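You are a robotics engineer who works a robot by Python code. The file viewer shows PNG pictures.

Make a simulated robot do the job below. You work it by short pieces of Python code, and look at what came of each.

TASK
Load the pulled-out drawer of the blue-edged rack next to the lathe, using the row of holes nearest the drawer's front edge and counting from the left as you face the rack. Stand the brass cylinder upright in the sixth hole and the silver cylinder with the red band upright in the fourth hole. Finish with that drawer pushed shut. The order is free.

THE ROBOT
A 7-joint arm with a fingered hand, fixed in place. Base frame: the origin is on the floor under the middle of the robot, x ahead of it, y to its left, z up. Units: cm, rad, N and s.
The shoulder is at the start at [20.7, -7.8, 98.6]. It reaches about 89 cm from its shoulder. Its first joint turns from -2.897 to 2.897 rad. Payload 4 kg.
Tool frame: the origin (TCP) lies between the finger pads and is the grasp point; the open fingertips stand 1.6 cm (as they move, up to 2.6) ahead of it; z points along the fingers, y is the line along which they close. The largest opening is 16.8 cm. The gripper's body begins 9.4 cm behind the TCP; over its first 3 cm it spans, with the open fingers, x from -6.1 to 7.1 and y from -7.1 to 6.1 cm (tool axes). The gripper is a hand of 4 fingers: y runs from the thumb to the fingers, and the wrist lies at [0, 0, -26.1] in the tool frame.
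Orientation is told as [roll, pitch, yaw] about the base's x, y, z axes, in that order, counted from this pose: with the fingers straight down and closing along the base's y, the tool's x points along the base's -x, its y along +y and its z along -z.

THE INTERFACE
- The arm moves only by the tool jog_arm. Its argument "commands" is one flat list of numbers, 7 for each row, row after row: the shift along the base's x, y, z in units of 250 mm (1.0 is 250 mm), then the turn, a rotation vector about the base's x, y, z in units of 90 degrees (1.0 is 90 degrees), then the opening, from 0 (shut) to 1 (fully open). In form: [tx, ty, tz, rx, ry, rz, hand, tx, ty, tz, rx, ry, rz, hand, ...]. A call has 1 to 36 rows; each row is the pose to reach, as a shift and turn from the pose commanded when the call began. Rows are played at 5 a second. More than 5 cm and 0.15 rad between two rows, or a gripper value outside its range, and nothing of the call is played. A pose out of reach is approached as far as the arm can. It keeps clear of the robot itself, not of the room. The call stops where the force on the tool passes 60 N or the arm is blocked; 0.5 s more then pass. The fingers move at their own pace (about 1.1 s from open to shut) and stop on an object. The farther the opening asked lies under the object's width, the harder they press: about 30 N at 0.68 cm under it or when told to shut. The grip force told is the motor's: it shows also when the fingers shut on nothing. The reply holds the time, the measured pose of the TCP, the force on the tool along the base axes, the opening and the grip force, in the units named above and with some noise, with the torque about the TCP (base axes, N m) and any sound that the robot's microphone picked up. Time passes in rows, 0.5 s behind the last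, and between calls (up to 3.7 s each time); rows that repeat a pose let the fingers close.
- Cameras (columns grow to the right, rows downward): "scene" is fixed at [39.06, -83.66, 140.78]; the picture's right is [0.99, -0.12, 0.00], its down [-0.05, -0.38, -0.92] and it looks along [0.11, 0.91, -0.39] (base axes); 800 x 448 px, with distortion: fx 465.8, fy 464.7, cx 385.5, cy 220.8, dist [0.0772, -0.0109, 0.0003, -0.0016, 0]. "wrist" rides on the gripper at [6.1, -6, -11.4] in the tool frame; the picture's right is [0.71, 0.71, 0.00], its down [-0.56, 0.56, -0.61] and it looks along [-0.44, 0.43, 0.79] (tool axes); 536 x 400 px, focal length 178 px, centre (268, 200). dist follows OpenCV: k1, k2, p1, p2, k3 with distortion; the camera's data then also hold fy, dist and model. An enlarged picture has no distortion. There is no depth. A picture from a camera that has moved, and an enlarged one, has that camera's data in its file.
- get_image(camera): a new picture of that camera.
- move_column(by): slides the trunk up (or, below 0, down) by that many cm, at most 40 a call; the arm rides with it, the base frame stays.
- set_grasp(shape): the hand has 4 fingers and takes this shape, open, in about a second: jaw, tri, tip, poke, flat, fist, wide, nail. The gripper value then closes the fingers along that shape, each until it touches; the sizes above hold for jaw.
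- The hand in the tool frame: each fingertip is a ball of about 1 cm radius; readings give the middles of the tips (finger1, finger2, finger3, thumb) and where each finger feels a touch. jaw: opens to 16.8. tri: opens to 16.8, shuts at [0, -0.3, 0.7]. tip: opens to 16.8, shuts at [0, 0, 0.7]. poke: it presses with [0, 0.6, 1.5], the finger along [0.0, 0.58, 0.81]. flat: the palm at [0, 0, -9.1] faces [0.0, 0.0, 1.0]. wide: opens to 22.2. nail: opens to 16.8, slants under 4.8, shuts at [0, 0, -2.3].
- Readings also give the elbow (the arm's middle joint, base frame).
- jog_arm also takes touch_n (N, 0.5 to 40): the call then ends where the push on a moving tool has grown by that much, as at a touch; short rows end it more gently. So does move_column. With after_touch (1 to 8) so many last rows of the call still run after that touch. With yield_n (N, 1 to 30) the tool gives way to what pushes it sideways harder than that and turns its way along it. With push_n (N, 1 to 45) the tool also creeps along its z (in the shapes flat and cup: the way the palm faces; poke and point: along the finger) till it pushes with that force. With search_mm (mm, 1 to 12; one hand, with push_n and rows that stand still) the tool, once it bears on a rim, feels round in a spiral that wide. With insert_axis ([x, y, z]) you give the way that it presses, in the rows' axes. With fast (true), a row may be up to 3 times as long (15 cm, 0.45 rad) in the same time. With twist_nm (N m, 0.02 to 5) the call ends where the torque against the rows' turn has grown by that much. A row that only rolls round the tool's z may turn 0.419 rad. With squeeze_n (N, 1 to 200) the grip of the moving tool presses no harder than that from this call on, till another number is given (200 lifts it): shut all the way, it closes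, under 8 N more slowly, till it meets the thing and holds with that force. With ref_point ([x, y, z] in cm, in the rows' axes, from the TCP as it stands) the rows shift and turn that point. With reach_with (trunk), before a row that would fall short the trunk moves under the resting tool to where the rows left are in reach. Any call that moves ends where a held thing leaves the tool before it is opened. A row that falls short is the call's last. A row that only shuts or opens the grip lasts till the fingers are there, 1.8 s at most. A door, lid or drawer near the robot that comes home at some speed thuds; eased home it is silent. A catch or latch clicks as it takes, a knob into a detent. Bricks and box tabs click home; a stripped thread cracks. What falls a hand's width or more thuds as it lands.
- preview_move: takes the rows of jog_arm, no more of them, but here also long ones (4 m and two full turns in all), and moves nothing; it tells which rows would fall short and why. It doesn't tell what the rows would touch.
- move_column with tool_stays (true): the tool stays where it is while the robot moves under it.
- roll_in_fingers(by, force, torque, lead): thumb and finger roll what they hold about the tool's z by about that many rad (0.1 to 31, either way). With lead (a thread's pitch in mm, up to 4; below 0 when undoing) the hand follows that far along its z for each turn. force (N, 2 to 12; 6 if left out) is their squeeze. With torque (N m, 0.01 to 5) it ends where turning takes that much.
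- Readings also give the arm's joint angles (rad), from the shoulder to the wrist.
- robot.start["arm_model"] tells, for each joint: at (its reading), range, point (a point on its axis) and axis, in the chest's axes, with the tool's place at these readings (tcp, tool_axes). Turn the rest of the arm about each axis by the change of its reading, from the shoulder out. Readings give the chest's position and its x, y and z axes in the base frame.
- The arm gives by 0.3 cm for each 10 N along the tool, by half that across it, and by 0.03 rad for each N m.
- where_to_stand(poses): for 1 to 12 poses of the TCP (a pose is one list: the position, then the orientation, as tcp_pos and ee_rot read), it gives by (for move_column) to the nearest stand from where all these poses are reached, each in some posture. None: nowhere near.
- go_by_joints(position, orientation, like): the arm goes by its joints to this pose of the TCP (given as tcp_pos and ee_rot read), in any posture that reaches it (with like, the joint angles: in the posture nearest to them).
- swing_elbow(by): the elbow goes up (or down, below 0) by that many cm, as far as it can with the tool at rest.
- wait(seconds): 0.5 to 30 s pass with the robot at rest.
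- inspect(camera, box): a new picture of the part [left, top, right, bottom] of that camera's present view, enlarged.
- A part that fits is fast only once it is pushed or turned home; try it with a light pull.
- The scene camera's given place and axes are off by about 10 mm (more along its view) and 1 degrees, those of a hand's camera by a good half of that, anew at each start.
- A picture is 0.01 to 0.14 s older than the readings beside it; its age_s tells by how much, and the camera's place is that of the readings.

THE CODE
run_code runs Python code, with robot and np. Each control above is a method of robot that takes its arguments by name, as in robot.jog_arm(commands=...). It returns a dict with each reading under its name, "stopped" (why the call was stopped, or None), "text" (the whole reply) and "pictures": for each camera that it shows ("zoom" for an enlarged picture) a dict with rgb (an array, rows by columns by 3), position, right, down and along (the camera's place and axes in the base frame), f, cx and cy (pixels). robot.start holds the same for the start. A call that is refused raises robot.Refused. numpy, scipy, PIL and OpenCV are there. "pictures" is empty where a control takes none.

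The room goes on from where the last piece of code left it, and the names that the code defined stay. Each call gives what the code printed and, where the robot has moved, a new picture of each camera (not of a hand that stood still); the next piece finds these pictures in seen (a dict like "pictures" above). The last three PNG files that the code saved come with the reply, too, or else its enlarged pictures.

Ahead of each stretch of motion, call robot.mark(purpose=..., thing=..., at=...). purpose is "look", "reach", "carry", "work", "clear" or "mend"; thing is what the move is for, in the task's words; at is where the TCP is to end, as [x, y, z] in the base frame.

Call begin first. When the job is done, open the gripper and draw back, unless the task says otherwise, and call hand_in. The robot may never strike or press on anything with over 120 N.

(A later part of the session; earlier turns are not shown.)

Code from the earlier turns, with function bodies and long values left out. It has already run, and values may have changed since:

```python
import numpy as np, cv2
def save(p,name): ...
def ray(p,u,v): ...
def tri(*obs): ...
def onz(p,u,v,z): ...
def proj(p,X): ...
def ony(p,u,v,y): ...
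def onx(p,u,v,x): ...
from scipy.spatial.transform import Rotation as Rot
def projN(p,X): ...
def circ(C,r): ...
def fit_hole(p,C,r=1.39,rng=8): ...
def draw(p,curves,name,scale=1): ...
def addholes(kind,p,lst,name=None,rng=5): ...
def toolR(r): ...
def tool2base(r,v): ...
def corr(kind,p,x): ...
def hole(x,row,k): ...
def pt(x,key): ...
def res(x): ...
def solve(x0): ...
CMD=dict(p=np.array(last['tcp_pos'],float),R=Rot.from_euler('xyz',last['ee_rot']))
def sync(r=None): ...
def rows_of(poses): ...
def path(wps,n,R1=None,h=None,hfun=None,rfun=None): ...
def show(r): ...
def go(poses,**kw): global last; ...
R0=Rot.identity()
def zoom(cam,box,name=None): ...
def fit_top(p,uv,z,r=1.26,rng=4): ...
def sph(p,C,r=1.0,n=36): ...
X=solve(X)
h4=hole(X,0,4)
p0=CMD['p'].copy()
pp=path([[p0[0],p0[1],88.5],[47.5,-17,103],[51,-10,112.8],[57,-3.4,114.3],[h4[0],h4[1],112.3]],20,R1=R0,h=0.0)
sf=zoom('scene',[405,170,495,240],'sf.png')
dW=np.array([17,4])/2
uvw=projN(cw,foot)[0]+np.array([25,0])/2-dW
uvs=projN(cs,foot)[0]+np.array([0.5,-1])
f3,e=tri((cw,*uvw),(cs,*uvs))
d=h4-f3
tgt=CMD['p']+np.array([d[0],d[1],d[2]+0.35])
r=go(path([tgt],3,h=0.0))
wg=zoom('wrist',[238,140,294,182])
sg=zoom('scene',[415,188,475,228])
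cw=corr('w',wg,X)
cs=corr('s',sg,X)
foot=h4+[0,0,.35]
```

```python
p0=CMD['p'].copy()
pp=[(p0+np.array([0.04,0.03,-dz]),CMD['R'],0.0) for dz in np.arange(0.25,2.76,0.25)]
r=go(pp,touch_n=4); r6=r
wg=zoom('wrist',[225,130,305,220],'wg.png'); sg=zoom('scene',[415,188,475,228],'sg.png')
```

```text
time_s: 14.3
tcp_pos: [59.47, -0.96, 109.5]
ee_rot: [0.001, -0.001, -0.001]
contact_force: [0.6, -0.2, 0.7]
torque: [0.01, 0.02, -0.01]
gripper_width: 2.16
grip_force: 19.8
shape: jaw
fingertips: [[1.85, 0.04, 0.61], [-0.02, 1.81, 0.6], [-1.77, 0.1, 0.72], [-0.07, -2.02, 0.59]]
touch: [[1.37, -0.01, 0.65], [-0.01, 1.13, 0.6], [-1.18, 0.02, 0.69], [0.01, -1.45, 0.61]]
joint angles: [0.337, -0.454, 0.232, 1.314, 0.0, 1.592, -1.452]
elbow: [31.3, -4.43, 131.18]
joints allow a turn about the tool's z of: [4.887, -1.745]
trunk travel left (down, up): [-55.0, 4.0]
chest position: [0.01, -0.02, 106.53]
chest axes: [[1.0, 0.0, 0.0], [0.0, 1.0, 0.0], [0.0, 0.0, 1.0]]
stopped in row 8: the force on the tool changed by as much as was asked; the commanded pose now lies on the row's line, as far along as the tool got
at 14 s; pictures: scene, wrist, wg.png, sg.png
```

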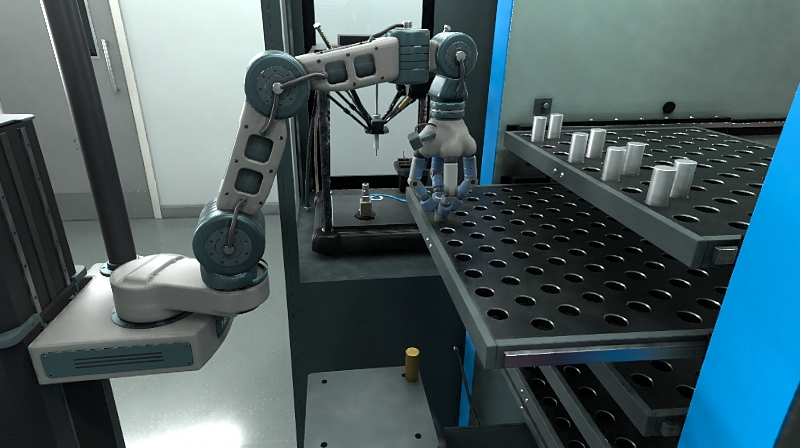

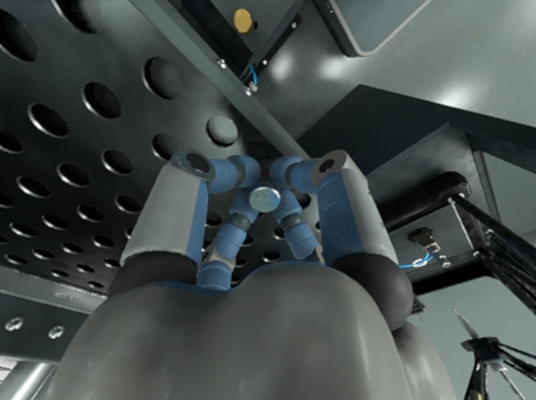

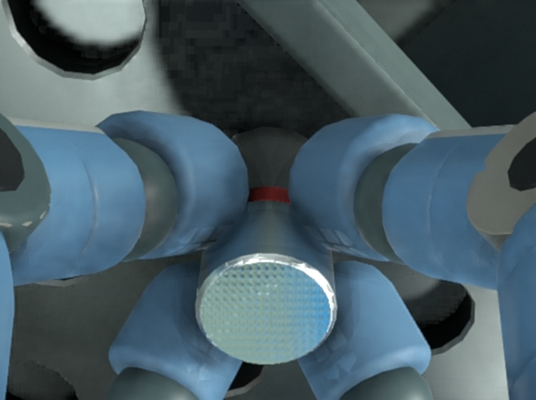

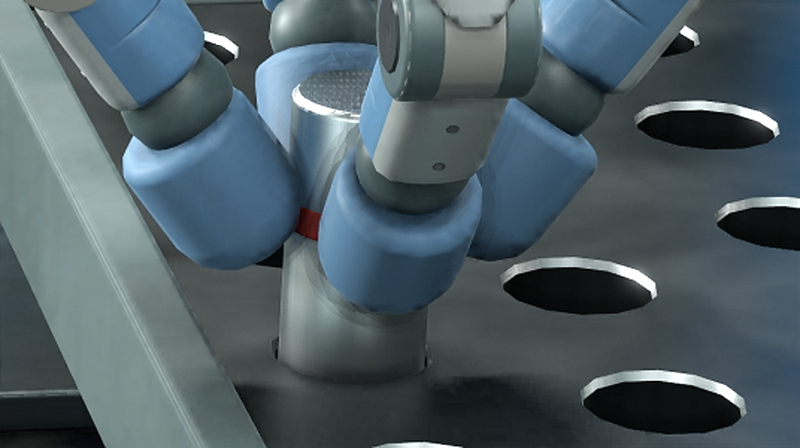

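```python
def hand_pts(h):
    w=h*16.8/2
    prof=[(1.9,w+1.2),(0,w+2.6),(-4.5,6.6+(w-1.25)*0.58),(-9.4,5.8),(-12.4,5.5),(-16,3.3),(-19,3.3),(-22,4.0),(-26,4.2),(-30,3.5)]
    zs=np.arange(-30,1.91,0.5); rs=np.interp(-zs,[-a for a,b in prof],[b for a,b in prof])
    t=np.linspace(0,2*np.pi,24,endpoint=False)
    return np.vstack([np.c_[r*np.cos(t),r*np.sin(t),z+0*t] for z,r in zip(zs,rs)])
def boxd(P,lo,hi): return np.linalg.norm(np.maximum(np.maximum(np.array(lo)-P,P-np.array(hi)),0),axis=1).min()
def clear(poses,extra=None):
    for p,R,h in poses:
        H=hand_pts(max(h,0.15))
        if extra is not None: H=np.vstack([H,extra])
        P=np.array(p)+H@(R.as_matrix()@np.diag([-1.,1,-1])).T
        print(np.array(p),round(np.degrees(R.as_rotvec()[1]),1),round(h,2),'drawer %.1f'%boxd(P,[55.9,-40.5,102.4],[110,19,106.1]),'silver %.1f'%boxd(P,[58.3,-2.4,104],[61,.3,110.8]),'brass %.1f'%boxd(P,[51.4,-14.3,78],[53.95,-11.75,84.6]))
R8=Rot.from_euler('y',-8,degrees=True)
br=pt(X,('p','brass')).copy()
p0=CMD['p'].copy()
rel=[(p0,CMD['R'],0.36)]
pp=path([[p0[0],p0[1],113.2],[55,-4,115.6],[47.8,-9,111],[46.3,-12,100],[48.3,-13,92.5],[51.6,-13,88.0]],21,R1=R8,h=0.36,rfun=lambda a:np.clip((a-0.12)/0.6,0,1))
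clear(pp+[([52.2,-13,86],R8,.36),([52.6,-13,83.7],R8,.36)])
print(robot.preview_move(commands=rows_of(pp+[([52.6,-13,83.7],R8,.36)]))['text'])
```

```text
[ 59.47  -0.96 110.37] -0.1 0.36 drawer 2.8 silver 2.4 brass 25.4
[ 59.47  -0.96 111.59] -0.1 0.36 drawer 4.0 silver 2.4 brass 26.6
[ 59.47  -0.96 112.89] -0.1 0.36 drawer 5.3 silver 2.5 brass 27.8
[ 59.08  -1.23 113.97] -0.1 0.36 drawer 6.4 silver 2.7 brass 28.8
[ 57.36  -2.39 115.03] -0.6 0.36 drawer 7.4 silver 2.8 brass 29.4
[ 55.13  -3.91 115.6 ] -1.3 0.36 drawer 8.0 silver 3.4 brass 29.7
[ 53.    -5.3  115.19] -2.1 0.36 drawer 7.7 silver 3.4 brass 29.1
[ 50.56  -6.83 113.94] -2.9 0.36 drawer 6.6 silver 4.6 brass 27.8
[ 48.5   -8.28 112.15] -3.7 0.36 drawer 5.6 silver 6.0 brass 26.2
[ 47.54  -9.4  110.19] -4.6 0.36 drawer 4.8 silver 6.7 brass 24.3
[ 46.96 -10.33 107.55] -5.5 0.36 drawer 3.9 silver 6.9 brass 21.8
[ 46.55 -11.12 104.46] -6.4 0.36 drawer 3.3 silver 7.5 brass 18.8
[ 46.33 -11.75 101.39] -7.3 0.36 drawer 2.7 silver 8.2 brass 15.8
[ 46.39 -12.24  98.66] -8.0 0.36 drawer 2.6 silver 8.5 brass 13.2
[ 46.96 -12.67  96.12] -8.0 0.36 drawer 2.2 silver 8.7 brass 10.6
[ 47.75 -12.94  93.86] -8.0 0.36 drawer 2.5 silver 9.2 brass 8.4
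[ 48.53 -13.    92.01] -8.0 0.36 drawer 2.7 silver 9.5 brass 6.5
[ 49.43 -13.    90.52] -8.0 0.36 drawer 2.4 silver 9.5 brass 5.0
[ 50.33 -13.    89.37] -8.0 0.36 drawer 1.8 silver 9.1 brass 4.0
[ 51.08 -13.    88.54] -8.0 0.36 drawer 1.4 silver 8.9 brass 3.4
[ 51.6 -13.   88. ] -8.0 0.36 drawer 1.3 silver 8.8 brass 3.2
[ 52.2 -13.   86. ] -8.0 0.36 drawer 2.1 silver 9.4 brass 2.5
[ 52.6 -13.   83.7] -8.0 0.36 drawer 2.4 silver 9.8 brass 2.6
every row is in reach
fingertips at the last pose, as now bent (base frame): [[50.9, -13.0, 82.7], [52.8, -11.2, 83.0], [54.6, -13.0, 83.2], [52.8, -15.0, 83.0]]
at 14 s; pictures: scene, wrist
```

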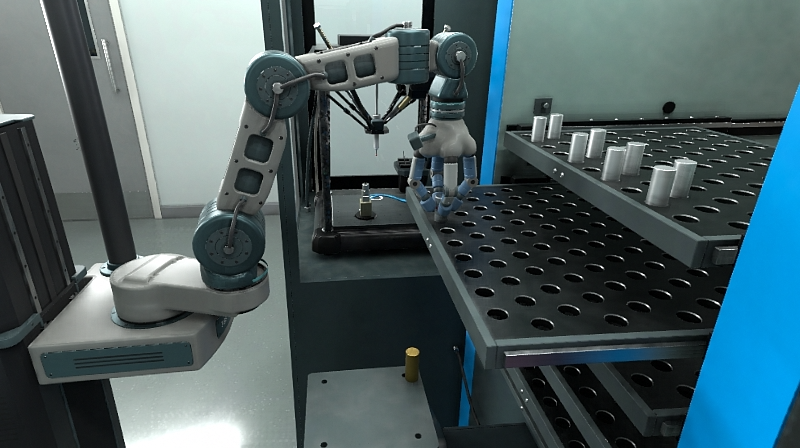

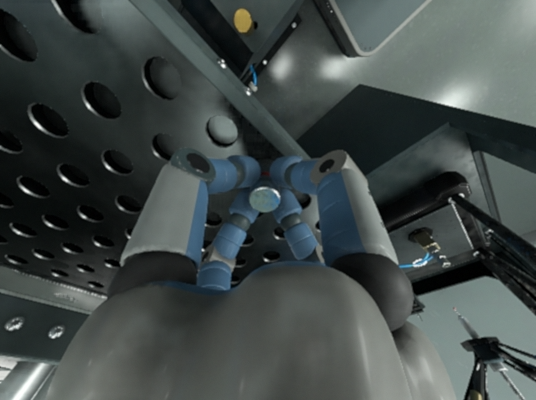

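```python
robot.mark(purpose='clear',thing='silver cylinder with the red band',at=[59.5,-1.0,113.6])
p0=CMD['p'].copy()
r=go([(p0,CMD['R'],0.36)]+path([[p0[0],p0[1],113.6]],4,h=0.36))
sh=zoom('scene',[415,180,475,228],'sh.png')
robot.mark(purpose='reach',thing='brass cylinder',at=[52.6,-13.0,83.7])
pp=path([[55,-4,115.2],[47.8,-9,111],[46.1,-12,100],[47.8,-13,92.5],[50.7,-13,87.6]],18,R1=R8,h=0.36,rfun=lambda a:np.clip(a/0.7,0,1))
clear(pp)
r=go(pp); r7=r
wh=zoom('wrist',[185,115,345,265]); si=zoom('scene',[350,300,470,410]); sj=zoom('scene',[340,200,480,330],'sj.png')
for kind,p,n in (('w',wh,'f1.png'),('s',si,'f2.png')):
    c=corr(kind,p,X); T=[tool2base(r,t) for t in r['fingertips']]
    draw(p,[sph(c,t) for t in T]+[projN(c,circ(br,1.25))[::2]],n,2)
```

```text
time_s: 16.5
tcp_pos: [59.65, -0.95, 113.49]
ee_rot: [0.001, -0.001, -0.001]
contact_force: [-0.3, 0.9, -0.6]
torque: [-0.01, 0.01, 0.0]
gripper_width: 5.94
grip_force: 0.0
shape: jaw
fingertips: [[4.03, -0.07, 0.69], [0.02, 4.0, 0.69], [-4.06, 0.01, 0.76], [-0.01, -4.05, 0.74]]
joint angles: [0.3, -0.403, 0.264, 1.126, 0.0, 1.749, -1.468]
elbow: [32.15, -3.98, 130.94]
joints allow a turn about the tool's z of: [4.712, -1.571]
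trunk travel left (down, up): [-55.0, 4.0]
chest position: [0.02, -0.01, 106.53]
chest axes: [[1.0, 0.0, -0.0001], [0.0, 1.0, -0.0001], [0.0001, 0.0001, 1.0]]
[ 58.83  -1.39 114.  ] -0.3 0.36 drawer 6.4 silver 2.5 brass 28.7
[ 57.83  -2.07 114.53] -0.6 0.36 drawer 6.9 silver 2.4 brass 29.0
[ 56.5   -2.97 115.  ] -1.1 0.36 drawer 7.4 silver 2.8 brass 29.2
[ 54.89  -4.08 115.2 ] -1.7 0.36 drawer 7.6 silver 3.0 brass 29.2
[ 52.82  -5.42 114.77] -2.4 0.36 drawer 7.3 silver 3.1 brass 28.7
[ 50.41  -6.95 113.6 ] -3.1 0.36 drawer 6.3 silver 4.6 brass 27.5
[ 48.37  -8.42 111.89] -4.0 0.36 drawer 5.5 silver 6.1 brass 25.9
[ 47.41  -9.55 109.89] -4.8 0.36 drawer 4.7 silver 6.8 brass 24.0
[ 46.75 -10.5  107.02] -5.7 0.36 drawer 3.8 silver 7.0 brass 21.3
[ 46.29 -11.3  103.66] -6.6 0.36 drawer 3.3 silver 7.8 brass 18.0
[ 46.1  -11.93 100.41] -7.5 0.36 drawer 2.8 silver 8.5 brass 14.9
[ 46.35 -12.44  97.53] -8.0 0.36 drawer 2.6 silver 8.7 brass 12.0
[ 47.02 -12.85  94.86] -8.0 0.36 drawer 2.7 silver 9.2 brass 9.4
[ 47.77 -13.    92.58] -8.0 0.36 drawer 3.1 silver 9.8 brass 7.1
[ 48.59 -13.    90.73] -8.0 0.36 drawer 3.2 silver 10.0 brass 5.3
[ 49.47 -13.    89.29] -8.0 0.36 drawer 2.7 silver 9.7 brass 3.8
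[ 50.21 -13.    88.25] -8.0 0.36 drawer 2.3 silver 9.5 brass 2.9
[ 50.7 -13.   87.6] -8.0 0.36 drawer 2.3 silver 9.4 brass 2.4
time_s: 20.6
tcp_pos: [50.69, -12.97, 87.5]
ee_rot: [-0.005, -0.137, 0.002]
contact_force: [-0.8, 0.4, 0.6]
torque: [0.01, 0.0, -0.01]
gripper_width: 5.94
grip_force: 0.1
shape: jaw
fingertips: [[4.03, -0.07, 0.69], [0.02, 4.0, 0.69], [-4.06, 0.01, 0.76], [-0.01, -4.05, 0.74]]
joint angles: [0.586, -0.445, 0.091, 2.327, -0.019, 0.588, -1.703]
elbow: [25.7, -9.94, 132.43]
joints allow a turn about the tool's z of: [5.061, -1.396]
trunk travel left (down, up): [-55.0, 4.0]
chest position: [0.0, -0.02, 106.51]
chest axes: [[1.0, 0.0, 0.0001], [0.0, 1.0, 0.0], [-0.0001, 0.0, 1.0]]
at 21 s; pictures: scene, wrist, sj.png, f1.png, f2.png
```

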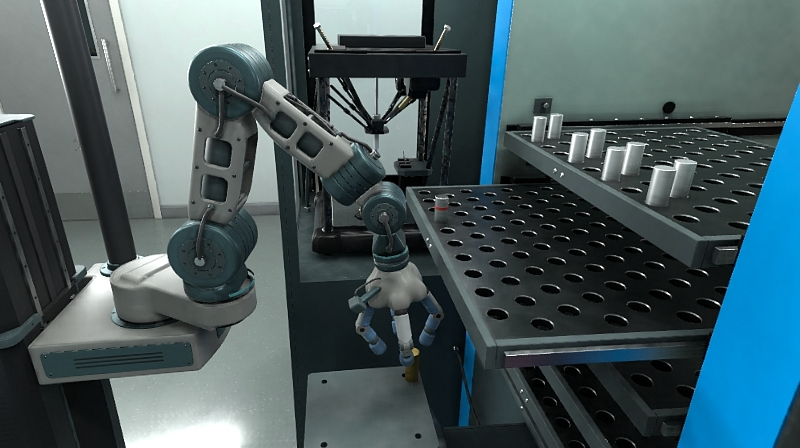

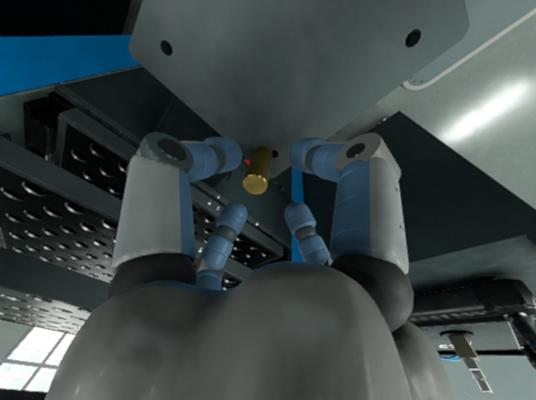

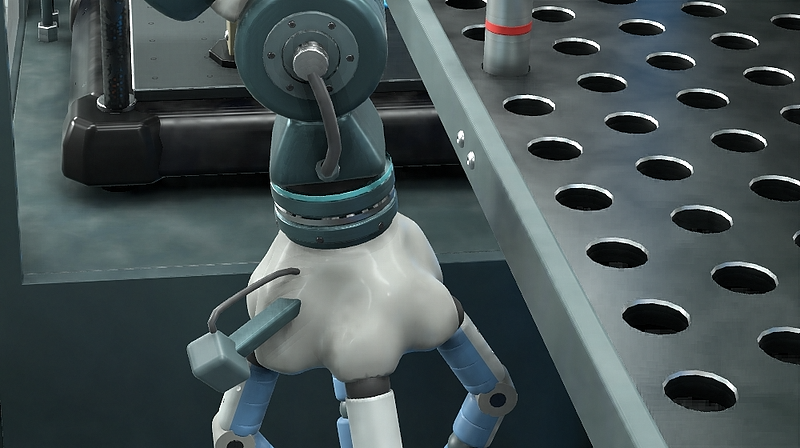

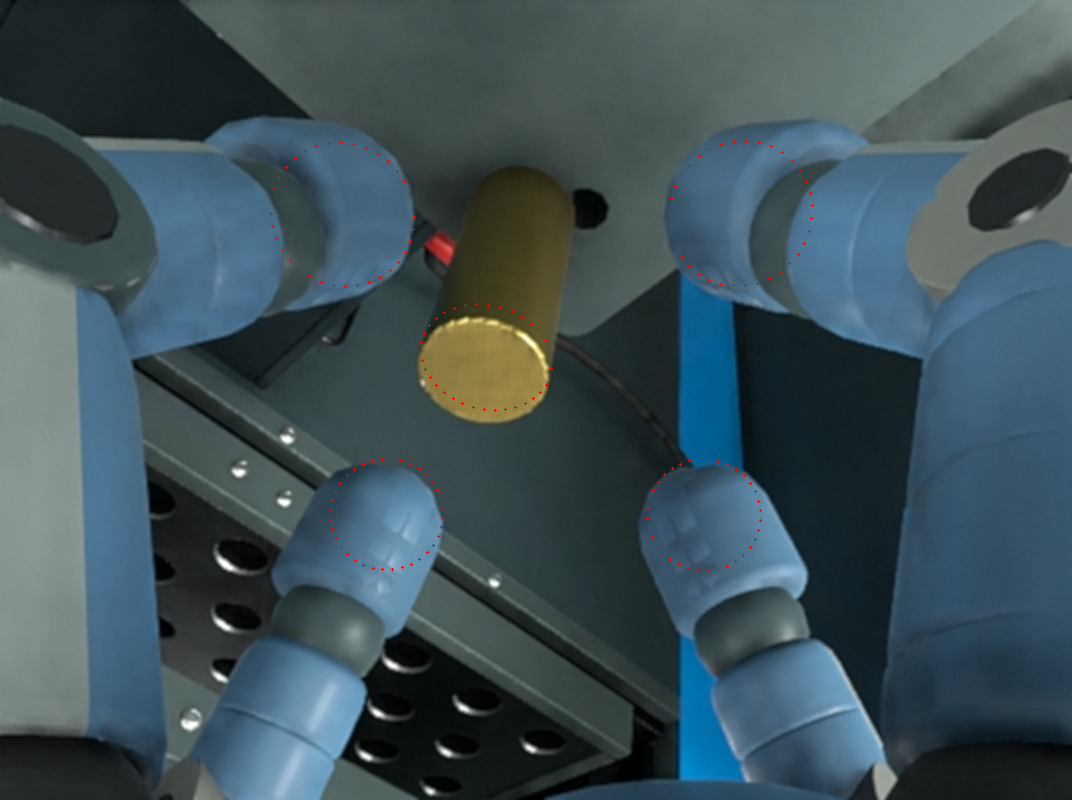

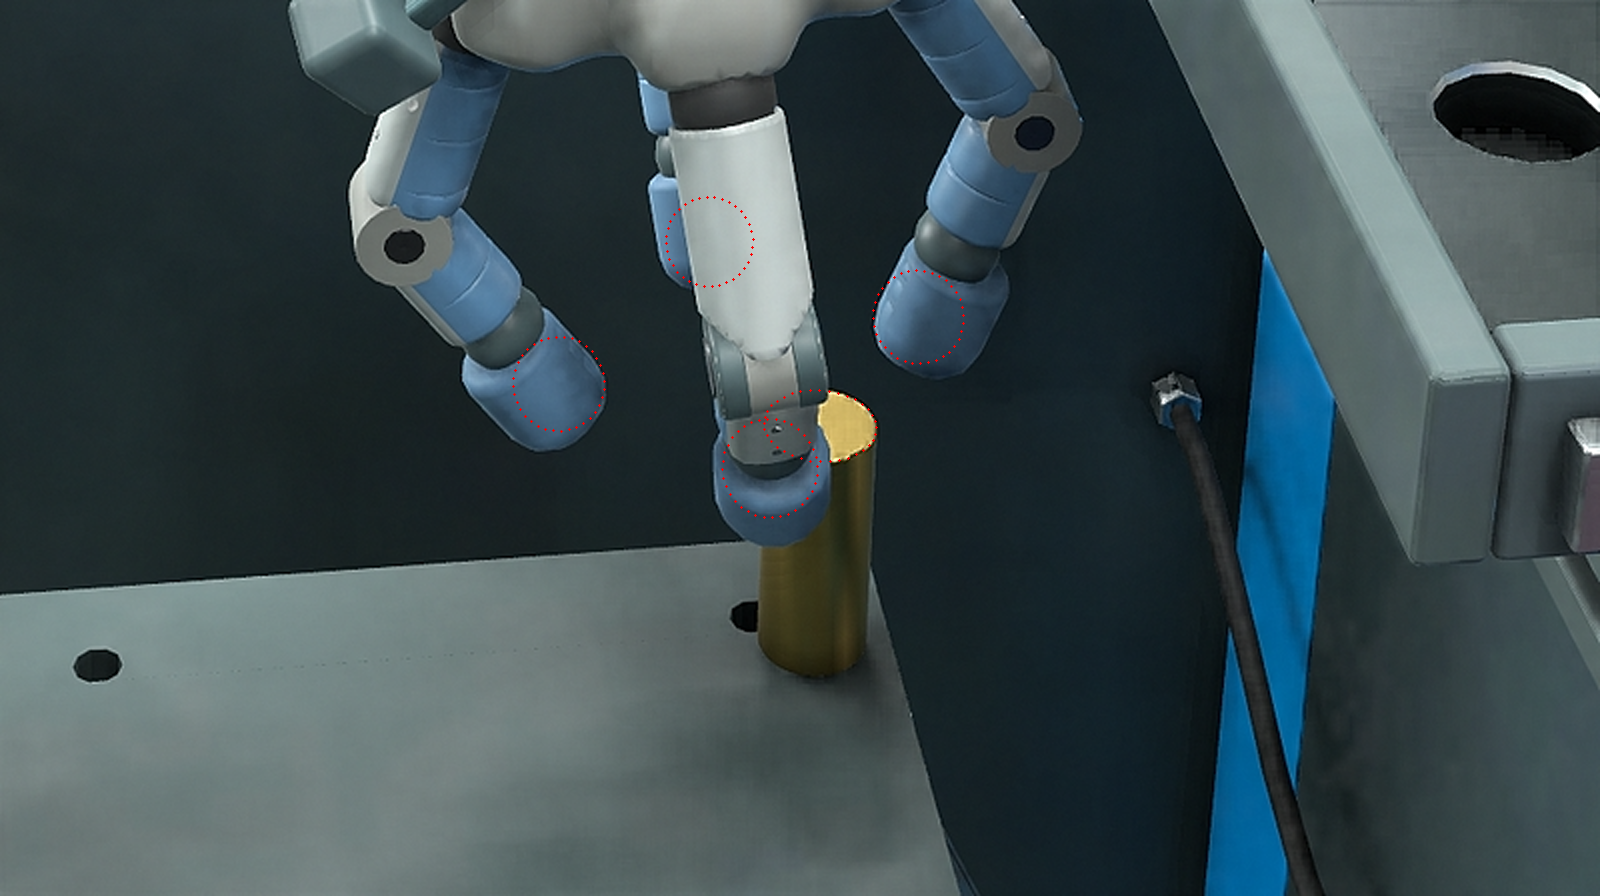

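```python
pp=path([[51.9,-13.0,85.8],[52.62,-13.0,83.7]],5,h=0.36)
r=go(pp); r8=r
wh=zoom('wrist',[185,115,345,265]); si=zoom('scene',[365,320,475,410])
for kind,p,n in (('w',wh,'f1.png'),('s',si,'f2.png')):
    c=corr(kind,p,X); T=[tool2base(r,t) for t in r['fingertips']]
    draw(p,[sph(c,t) for t in T]+[projN(c,circ(br,1.25))[::2]],n,2)
```

```text
time_s: 22.1
tcp_pos: [52.77, -13.0, 83.6]
ee_rot: [-0.003, -0.137, 0.001]
contact_force: [0.8, 0.8, -0.2]
torque: [0.01, -0.02, 0.04]
gripper_width: 5.94
grip_force: 0.0
shape: jaw
fingertips: [[4.03, -0.07, 0.69], [0.02, 4.0, 0.69], [-4.06, 0.01, 0.76], [-0.01, -4.05, 0.74]]
joint angles: [0.569, -0.428, 0.258, 2.278, -0.017, 0.469, -1.707]
elbow: [30.22, -10.31, 130.92]
joints allow a turn about the tool's z of: [5.061, -1.396]
trunk travel left (down, up): [-55.0, 4.0]
chest position: [0.0, -0.02, 106.51]
chest axes: [[1.0, 0.0, 0.0001], [0.0, 1.0, 0.0], [-0.0001, 0.0, 1.0]]
at 22 s; pictures: scene, wrist, f1.png, f2.png
```

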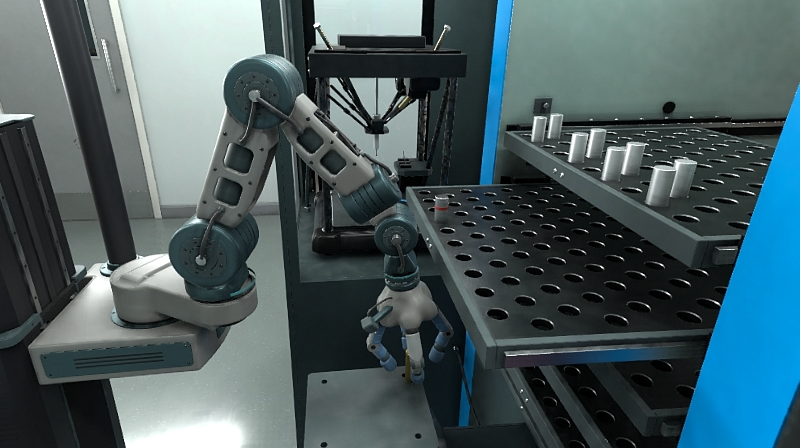

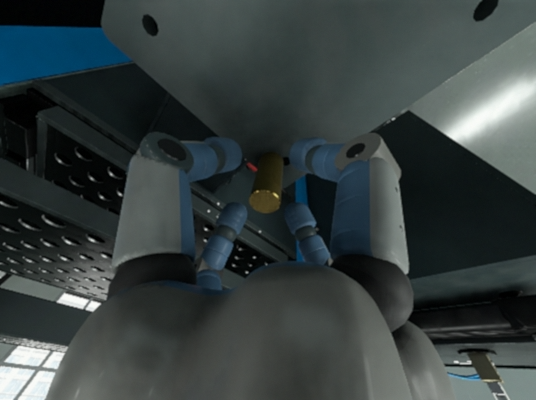

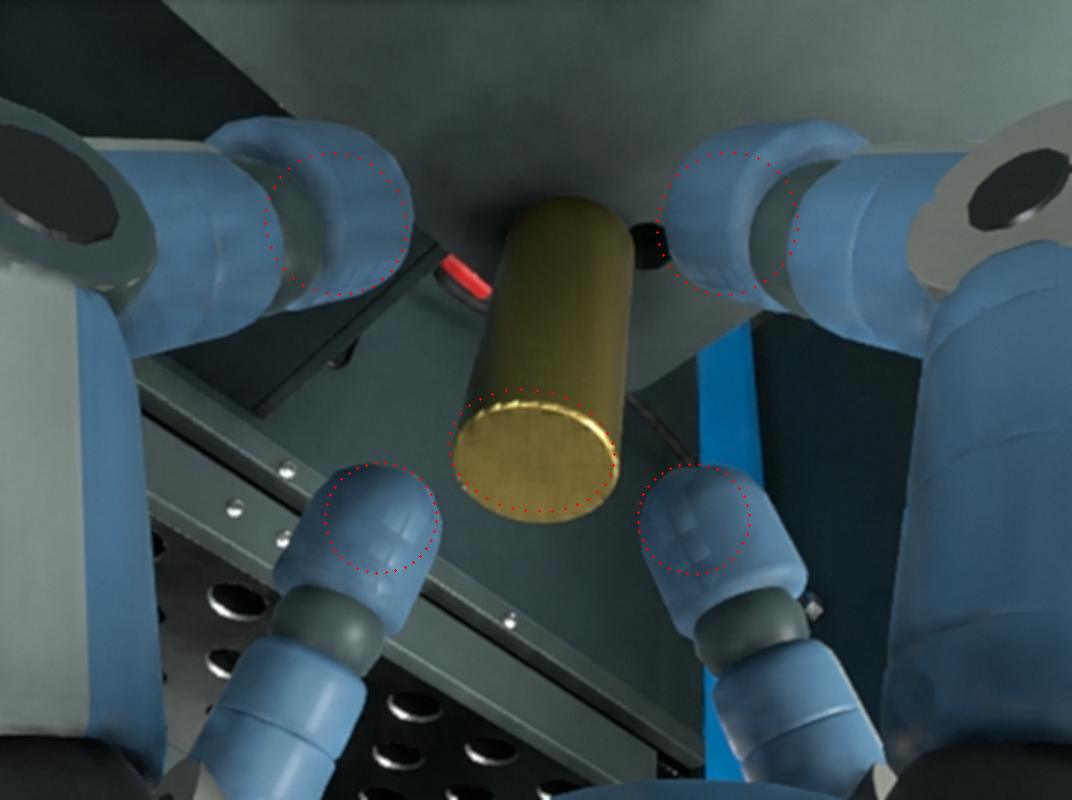

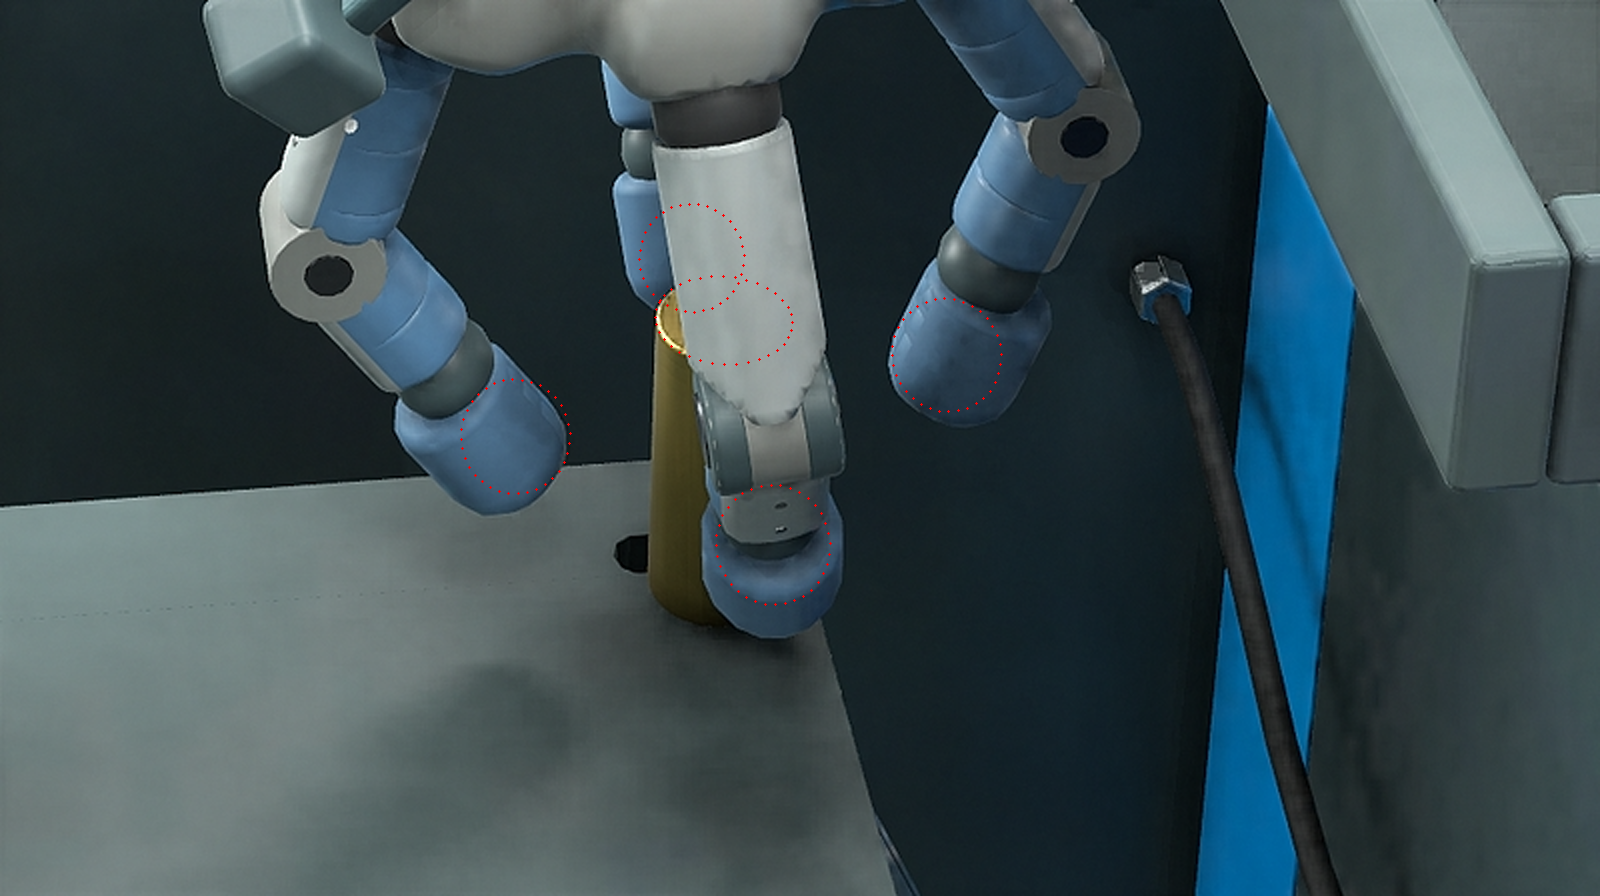

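```python
r=go([(CMD['p'],CMD['R'],0.0)],squeeze_n=20); r9=r
wi=zoom('wrist',[205,125,325,245],'wi.png'); sk=zoom('scene',[370,325,460,400],'sk.png')
h6=hole(X,0,6)
p0=CMD['p'].copy()
pp=path([[p0[0]-0.1,p0[1],85.2],[48.6,-12.8,91.5],[47.3,-12.4,100],[49.2,-12,109.5],[54,-11.85,113.8],[h6[0]-0.15,h6[1],112.3]],21,h=0.0)
cyl=np.vstack([circ([0,0,z],1.25) for z in (0,2,4,5.3)])+[0.0,0,0]
clear(pp,extra=cyl)
print(robot.preview_move(commands=rows_of(pp))['text'])
```

```text
time_s: 24.0
tcp_pos: [52.73, -13.0, 83.57]
ee_rot: [-0.003, -0.136, 0.003]
contact_force: [-1.0, 0.6, 0.8]
mean force: [-0.13, -0.05, 0.04]
torque: [0.01, 0.04, -0.02]
gripper_width: 1.97
grip_force: 13.8
shape: jaw
fingertips: [[2.0, -0.01, 0.73], [0.0, 2.1, 0.67], [-1.92, -0.03, 0.52], [-0.1, -1.84, 0.68]]
touch: [[1.33, -0.01, 0.77], [0.01, 1.45, 0.73], [-1.23, -0.02, 0.59], [-0.04, -1.17, 0.61]]
joint angles: [0.571, -0.428, 0.258, 2.278, -0.017, 0.469, -1.707]
elbow: [30.22, -10.31, 130.92]
joints allow a turn about the tool's z of: [5.061, -1.396]
trunk travel left (down, up): [-55.0, 4.0]
chest position: [0.02, -0.02, 106.5]
chest axes: [[1.0, 0.0, -0.0001], [0.0, 1.0, 0.0], [0.0001, 0.0, 1.0]]
[ 52.6  -13.    84.35] -8.0 0.0 drawer 2.5 silver 9.8 brass 0.0
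[ 52.51 -13.    85.28] -8.0 0.0 drawer 2.3 silver 9.7 brass 0.0
[ 52.13 -12.99  86.42] -8.0 0.0 drawer 1.9 silver 9.2 brass 0.0
[ 51.23 -12.95  87.74] -8.0 0.0 drawer 1.8 silver 9.0 brass 0.0
[ 49.94 -12.9   89.24] -8.0 0.0 drawer 2.2 silver 9.3 brass 0.0
[ 48.78 -12.82  90.99] -8.0 0.0 drawer 2.9 silver 9.7 brass 1.5
[ 48.2  -12.73  93.12] -8.0 0.0 drawer 2.9 silver 9.6 brass 3.7
[ 47.71 -12.62  95.55] -8.0 0.0 drawer 2.6 silver 9.2 brass 6.1
[ 47.38 -12.49  98.15] -8.0 0.0 drawer 2.6 silver 8.8 brass 8.7
[ 47.32 -12.36 100.79] -8.0 0.0 drawer 2.7 silver 8.8 brass 11.3
[ 47.6  -12.24 103.56] -8.0 0.0 drawer 3.3 silver 8.5 brass 14.0
[ 48.15 -12.13 106.27] -8.0 0.0 drawer 3.9 silver 8.0 brass 16.6
[ 48.88 -12.03 108.67] -8.0 0.0 drawer 4.3 silver 7.9 brass 18.9
[ 49.88 -11.96 110.73] -8.0 0.0 drawer 4.0 silver 8.1 brass 20.8
[ 51.61 -11.91 112.68] -8.0 0.0 drawer 2.8 silver 7.9 brass 22.7
[ 53.46 -11.86 113.73] -8.0 0.0 drawer 2.6 silver 7.5 brass 23.7
[ 55.06 -11.83 113.77] -8.0 0.0 drawer 2.4 silver 6.9 brass 23.8
[ 56.53 -11.8  113.55] -8.0 0.0 drawer 2.0 silver 6.4 brass 23.6
[ 57.79 -11.78 113.17] -8.0 0.0 drawer 1.6 silver 6.0 brass 23.4
[ 58.78 -11.77 112.7 ] -8.0 0.0 drawer 1.2 silver 5.7 brass 23.1
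[ 59.45 -11.76 112.3 ] -8.0 0.0 drawer 0.8 silver 5.5 brass 22.8
every row is in reach
fingertips at the last pose, as now bent (base frame): [[57.7, -11.8, 111.2], [59.6, -9.7, 111.5], [61.5, -11.8, 111.9], [59.6, -13.6, 111.6]]
at 24 s; pictures: scene, wrist, wi.png, sk.png
```

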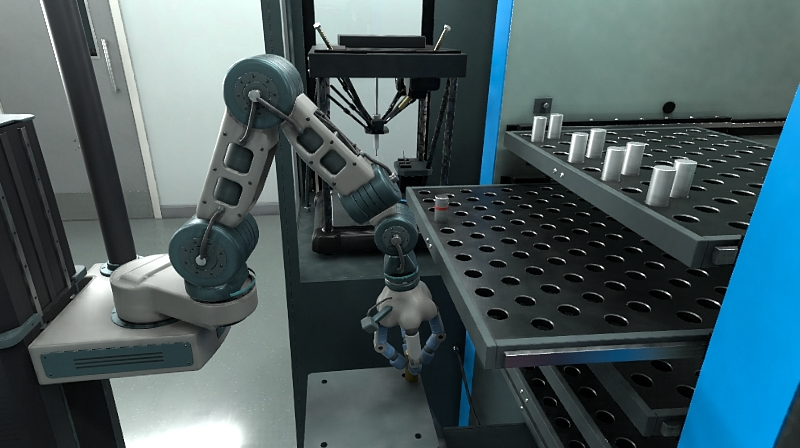

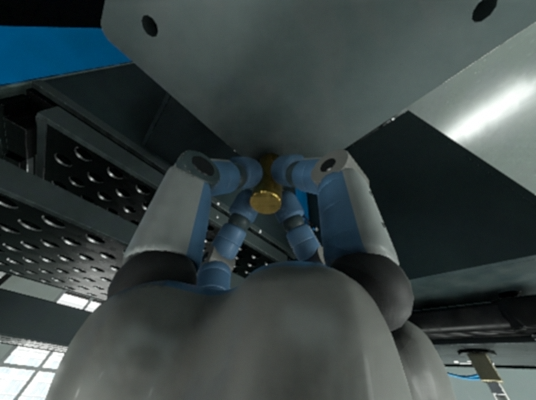

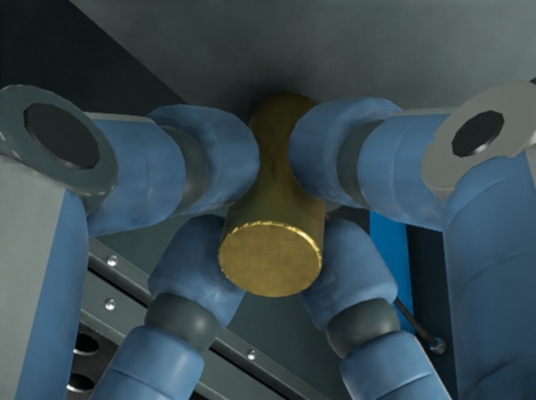

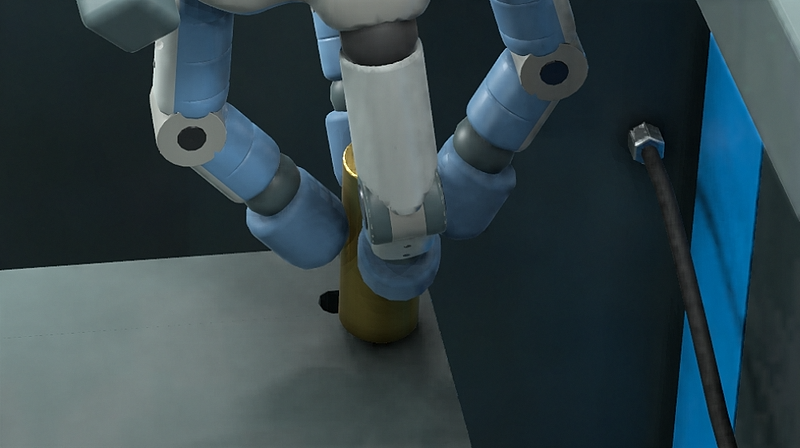

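```python
robot.mark(purpose='carry',thing='brass cylinder',at=[59.3,-11.9,109.5])
pp=path([[p0[0]-0.1,p0[1],84.9],[48.5,-12.8,91.0],[47.2,-12.4,100],[49.2,-12.1,109.5],[54,-11.95,113.8],[59.3,-11.9,112.2]],22,h=0.0)
r=go(pp); r10=r
wj=zoom('wrist',[238,132,300,178]); sl=zoom('scene',[425,200,495,252])
cw=corr('w',wj,X); cs=corr('s',sl,X)
foot=h6+[0,0,1.6]
draw(wj,[projN(cw,circ(foot,1.25))[::2],projN(cw,circ(h6,1.39))],'f1.png',2)
draw(sl,[projN(cs,circ(foot,1.25))[::2],projN(cs,circ(h6,1.39)),projN(cs,circ(foot+[0,0,3],1.25))[::2],projN(cs,circ(foot+[0,0,6.1],1.25))[::2]],'f2.png',2)
wk=zoom('wrist',[205,125,325,245],'wk.png')
```

```text
time_s: 28.9
tcp_pos: [59.43, -11.96, 112.14]
ee_rot: [-0.003, -0.136, 0.003]
contact_force: [0.0, 0.3, -2.2]
torque: [0.01, 0.0, -0.03]
gripper_width: 2.02
grip_force: 20.3
shape: jaw
fingertips: [[1.99, -0.08, 0.56], [-0.01, 1.99, 0.63], [-1.83, 0.0, 0.61], [0.01, -1.66, 0.57]]
touch: [[1.32, -0.07, 0.7], [-0.09, 1.46, 0.63], [-1.19, -0.07, 0.43], [0.01, -1.06, 0.71]]
joint angles: [0.763, -0.716, 0.25, 1.204, -0.19, 1.55, -1.431]
elbow: [27.8, -11.89, 130.98]
joints allow a turn about the tool's z of: [5.76, -1.92]
trunk travel left (down, up): [-55.0, 4.0]
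chest position: [0.02, -0.02, 106.57]
chest axes: [[1.0, 0.0, -0.0001], [0.0, 1.0, 0.0], [0.0001, 0.0, 1.0]]
at 29 s; pictures: scene, wrist, f1.png, f2.png, wk.png
```

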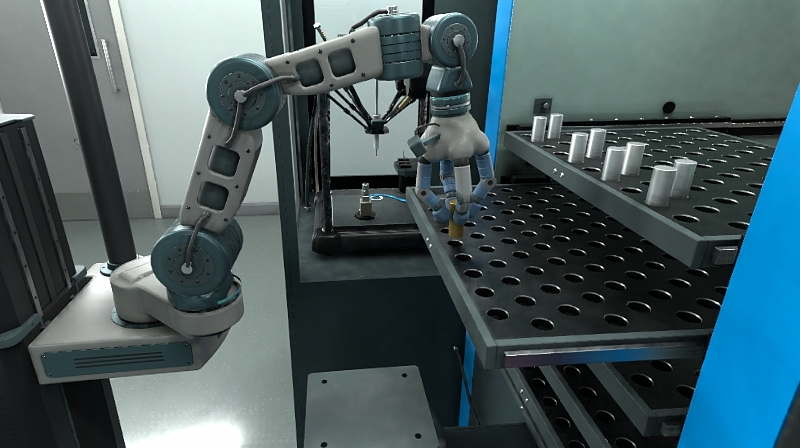

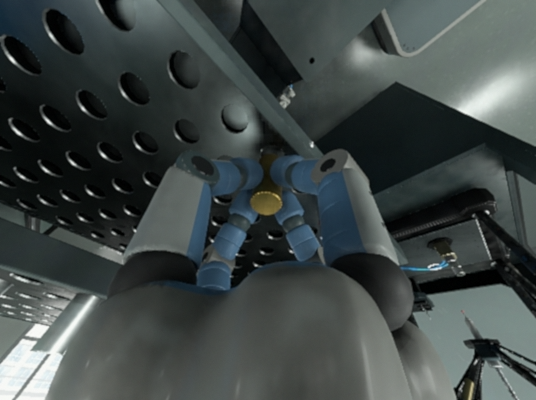

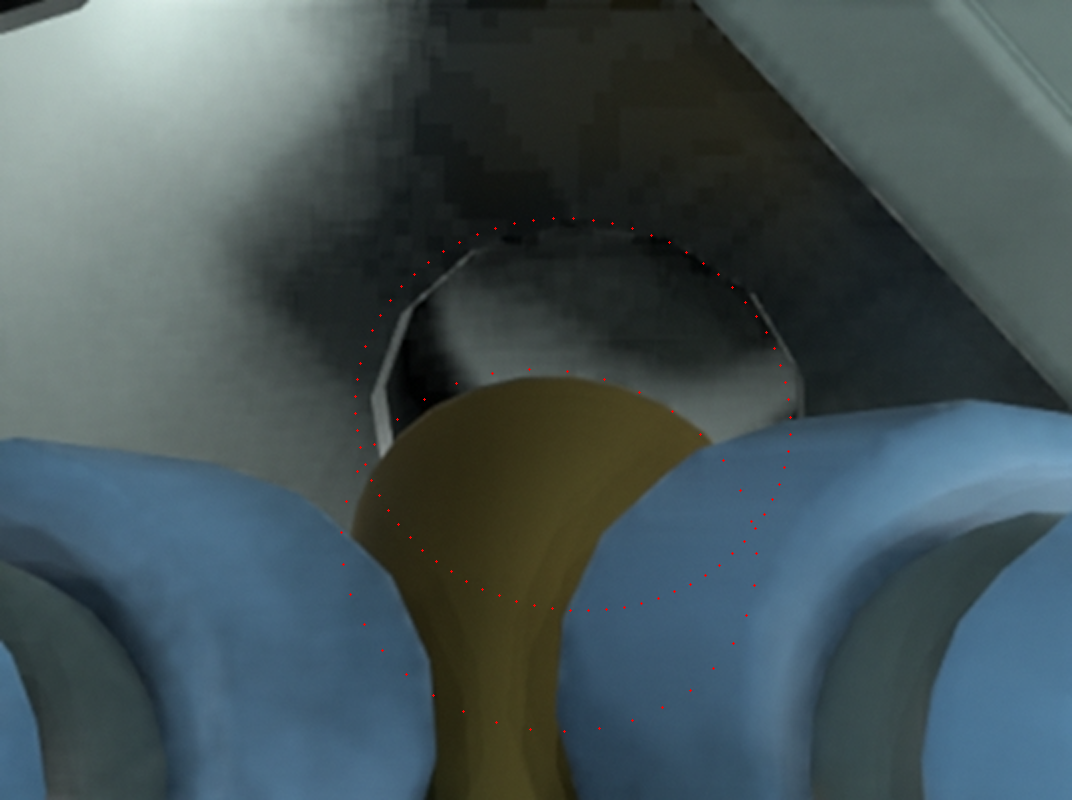

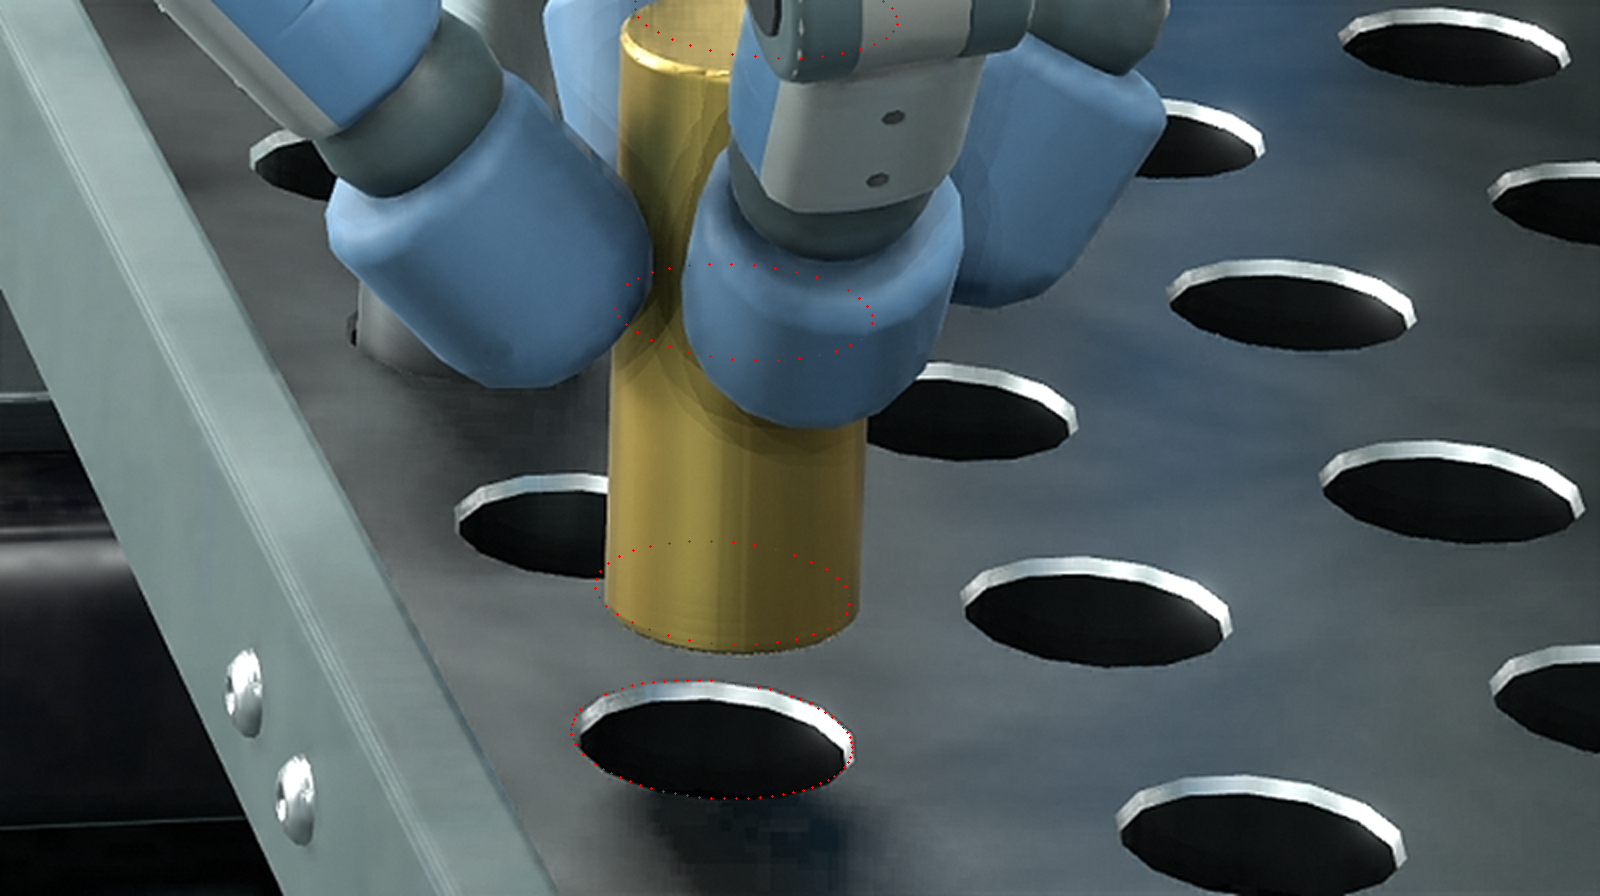

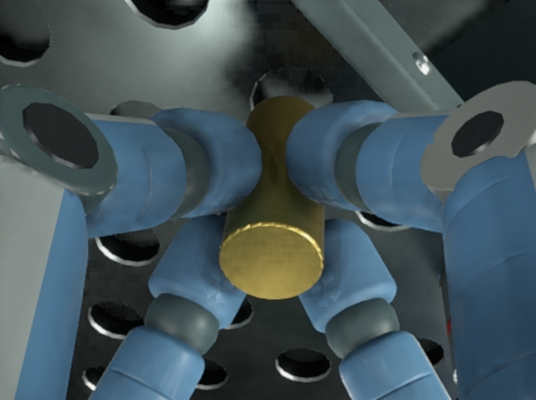

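```python
uvw=projN(cw,foot)[0]+np.array([-9,4])/2
uvs=projN(cs,foot)[0]+np.array([7.5,10])/2
f3,e=tri((cw,*uvw),(cs,*uvs)); print(f3,e,f3-h6)
dR=Rot.from_euler('y',2.0,degrees=True)
tcp=np.array(r10['tcp_pos']); lever=tcp-f3
d=h6+[0,0,0.35]-f3
tgt=CMD['p']+d+dR.apply(lever)-lever
print(tgt)
r=go(path([tgt],3,R1=dR*CMD['R'],h=0.0)); r11=r
wj=zoom('wrist',[238,132,300,178]); sl=zoom('scene',[425,200,495,252])
cw=corr('w',wj,X); cs=corr('s',sl,X)
foot=h6+[0,0,0.35]
draw(wj,[projN(cw,circ(foot,1.25))[::2],projN(cw,circ(h6,1.39))],'f1.png',2)
draw(sl,[projN(cs,circ(foot,1.25))[::2],projN(cs,circ(h6,1.39)),projN(cs,circ(foot+[0,0,6.1],1.25))[::2]],'f2.png',2)
```

```text
[ 59.7  -11.73 107.25] [0.01, 0.01] [0.11 0.03 1.48]
[ 59.37 -11.93 111.08]
time_s: 30.0
tcp_pos: [59.57, -11.99, 111.05]
ee_rot: [-0.002, -0.106, 0.002]
contact_force: [-0.4, 0.6, -3.3]
torque: [0.01, -0.01, 0.0]
gripper_width: 2.05
grip_force: 19.9
shape: jaw
fingertips: [[1.99, -0.08, 0.56], [-0.01, 1.99, 0.63], [-1.83, 0.0, 0.61], [0.01, -1.66, 0.57]]
touch: [[1.28, 0.06, 0.73], [0.05, 1.41, 0.6], [-1.16, 0.03, 0.57], [-0.04, -1.07, 0.51]]
joint angles: [0.798, -0.771, 0.295, 1.178, -0.129, 1.562, -1.47]
elbow: [28.75, -12.45, 130.53]
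joints allow a turn about the tool's z of: [5.76, -1.92]
trunk travel left (down, up): [-55.0, 4.0]
chest position: [-0.07, 0.04, 106.43]
chest axes: [[1.0, 0.0, -0.0002], [0.0, 1.0, 0.0001], [0.0002, -0.0001, 1.0]]
at 30 s; pictures: scene, wrist, f1.png, f2.png
```

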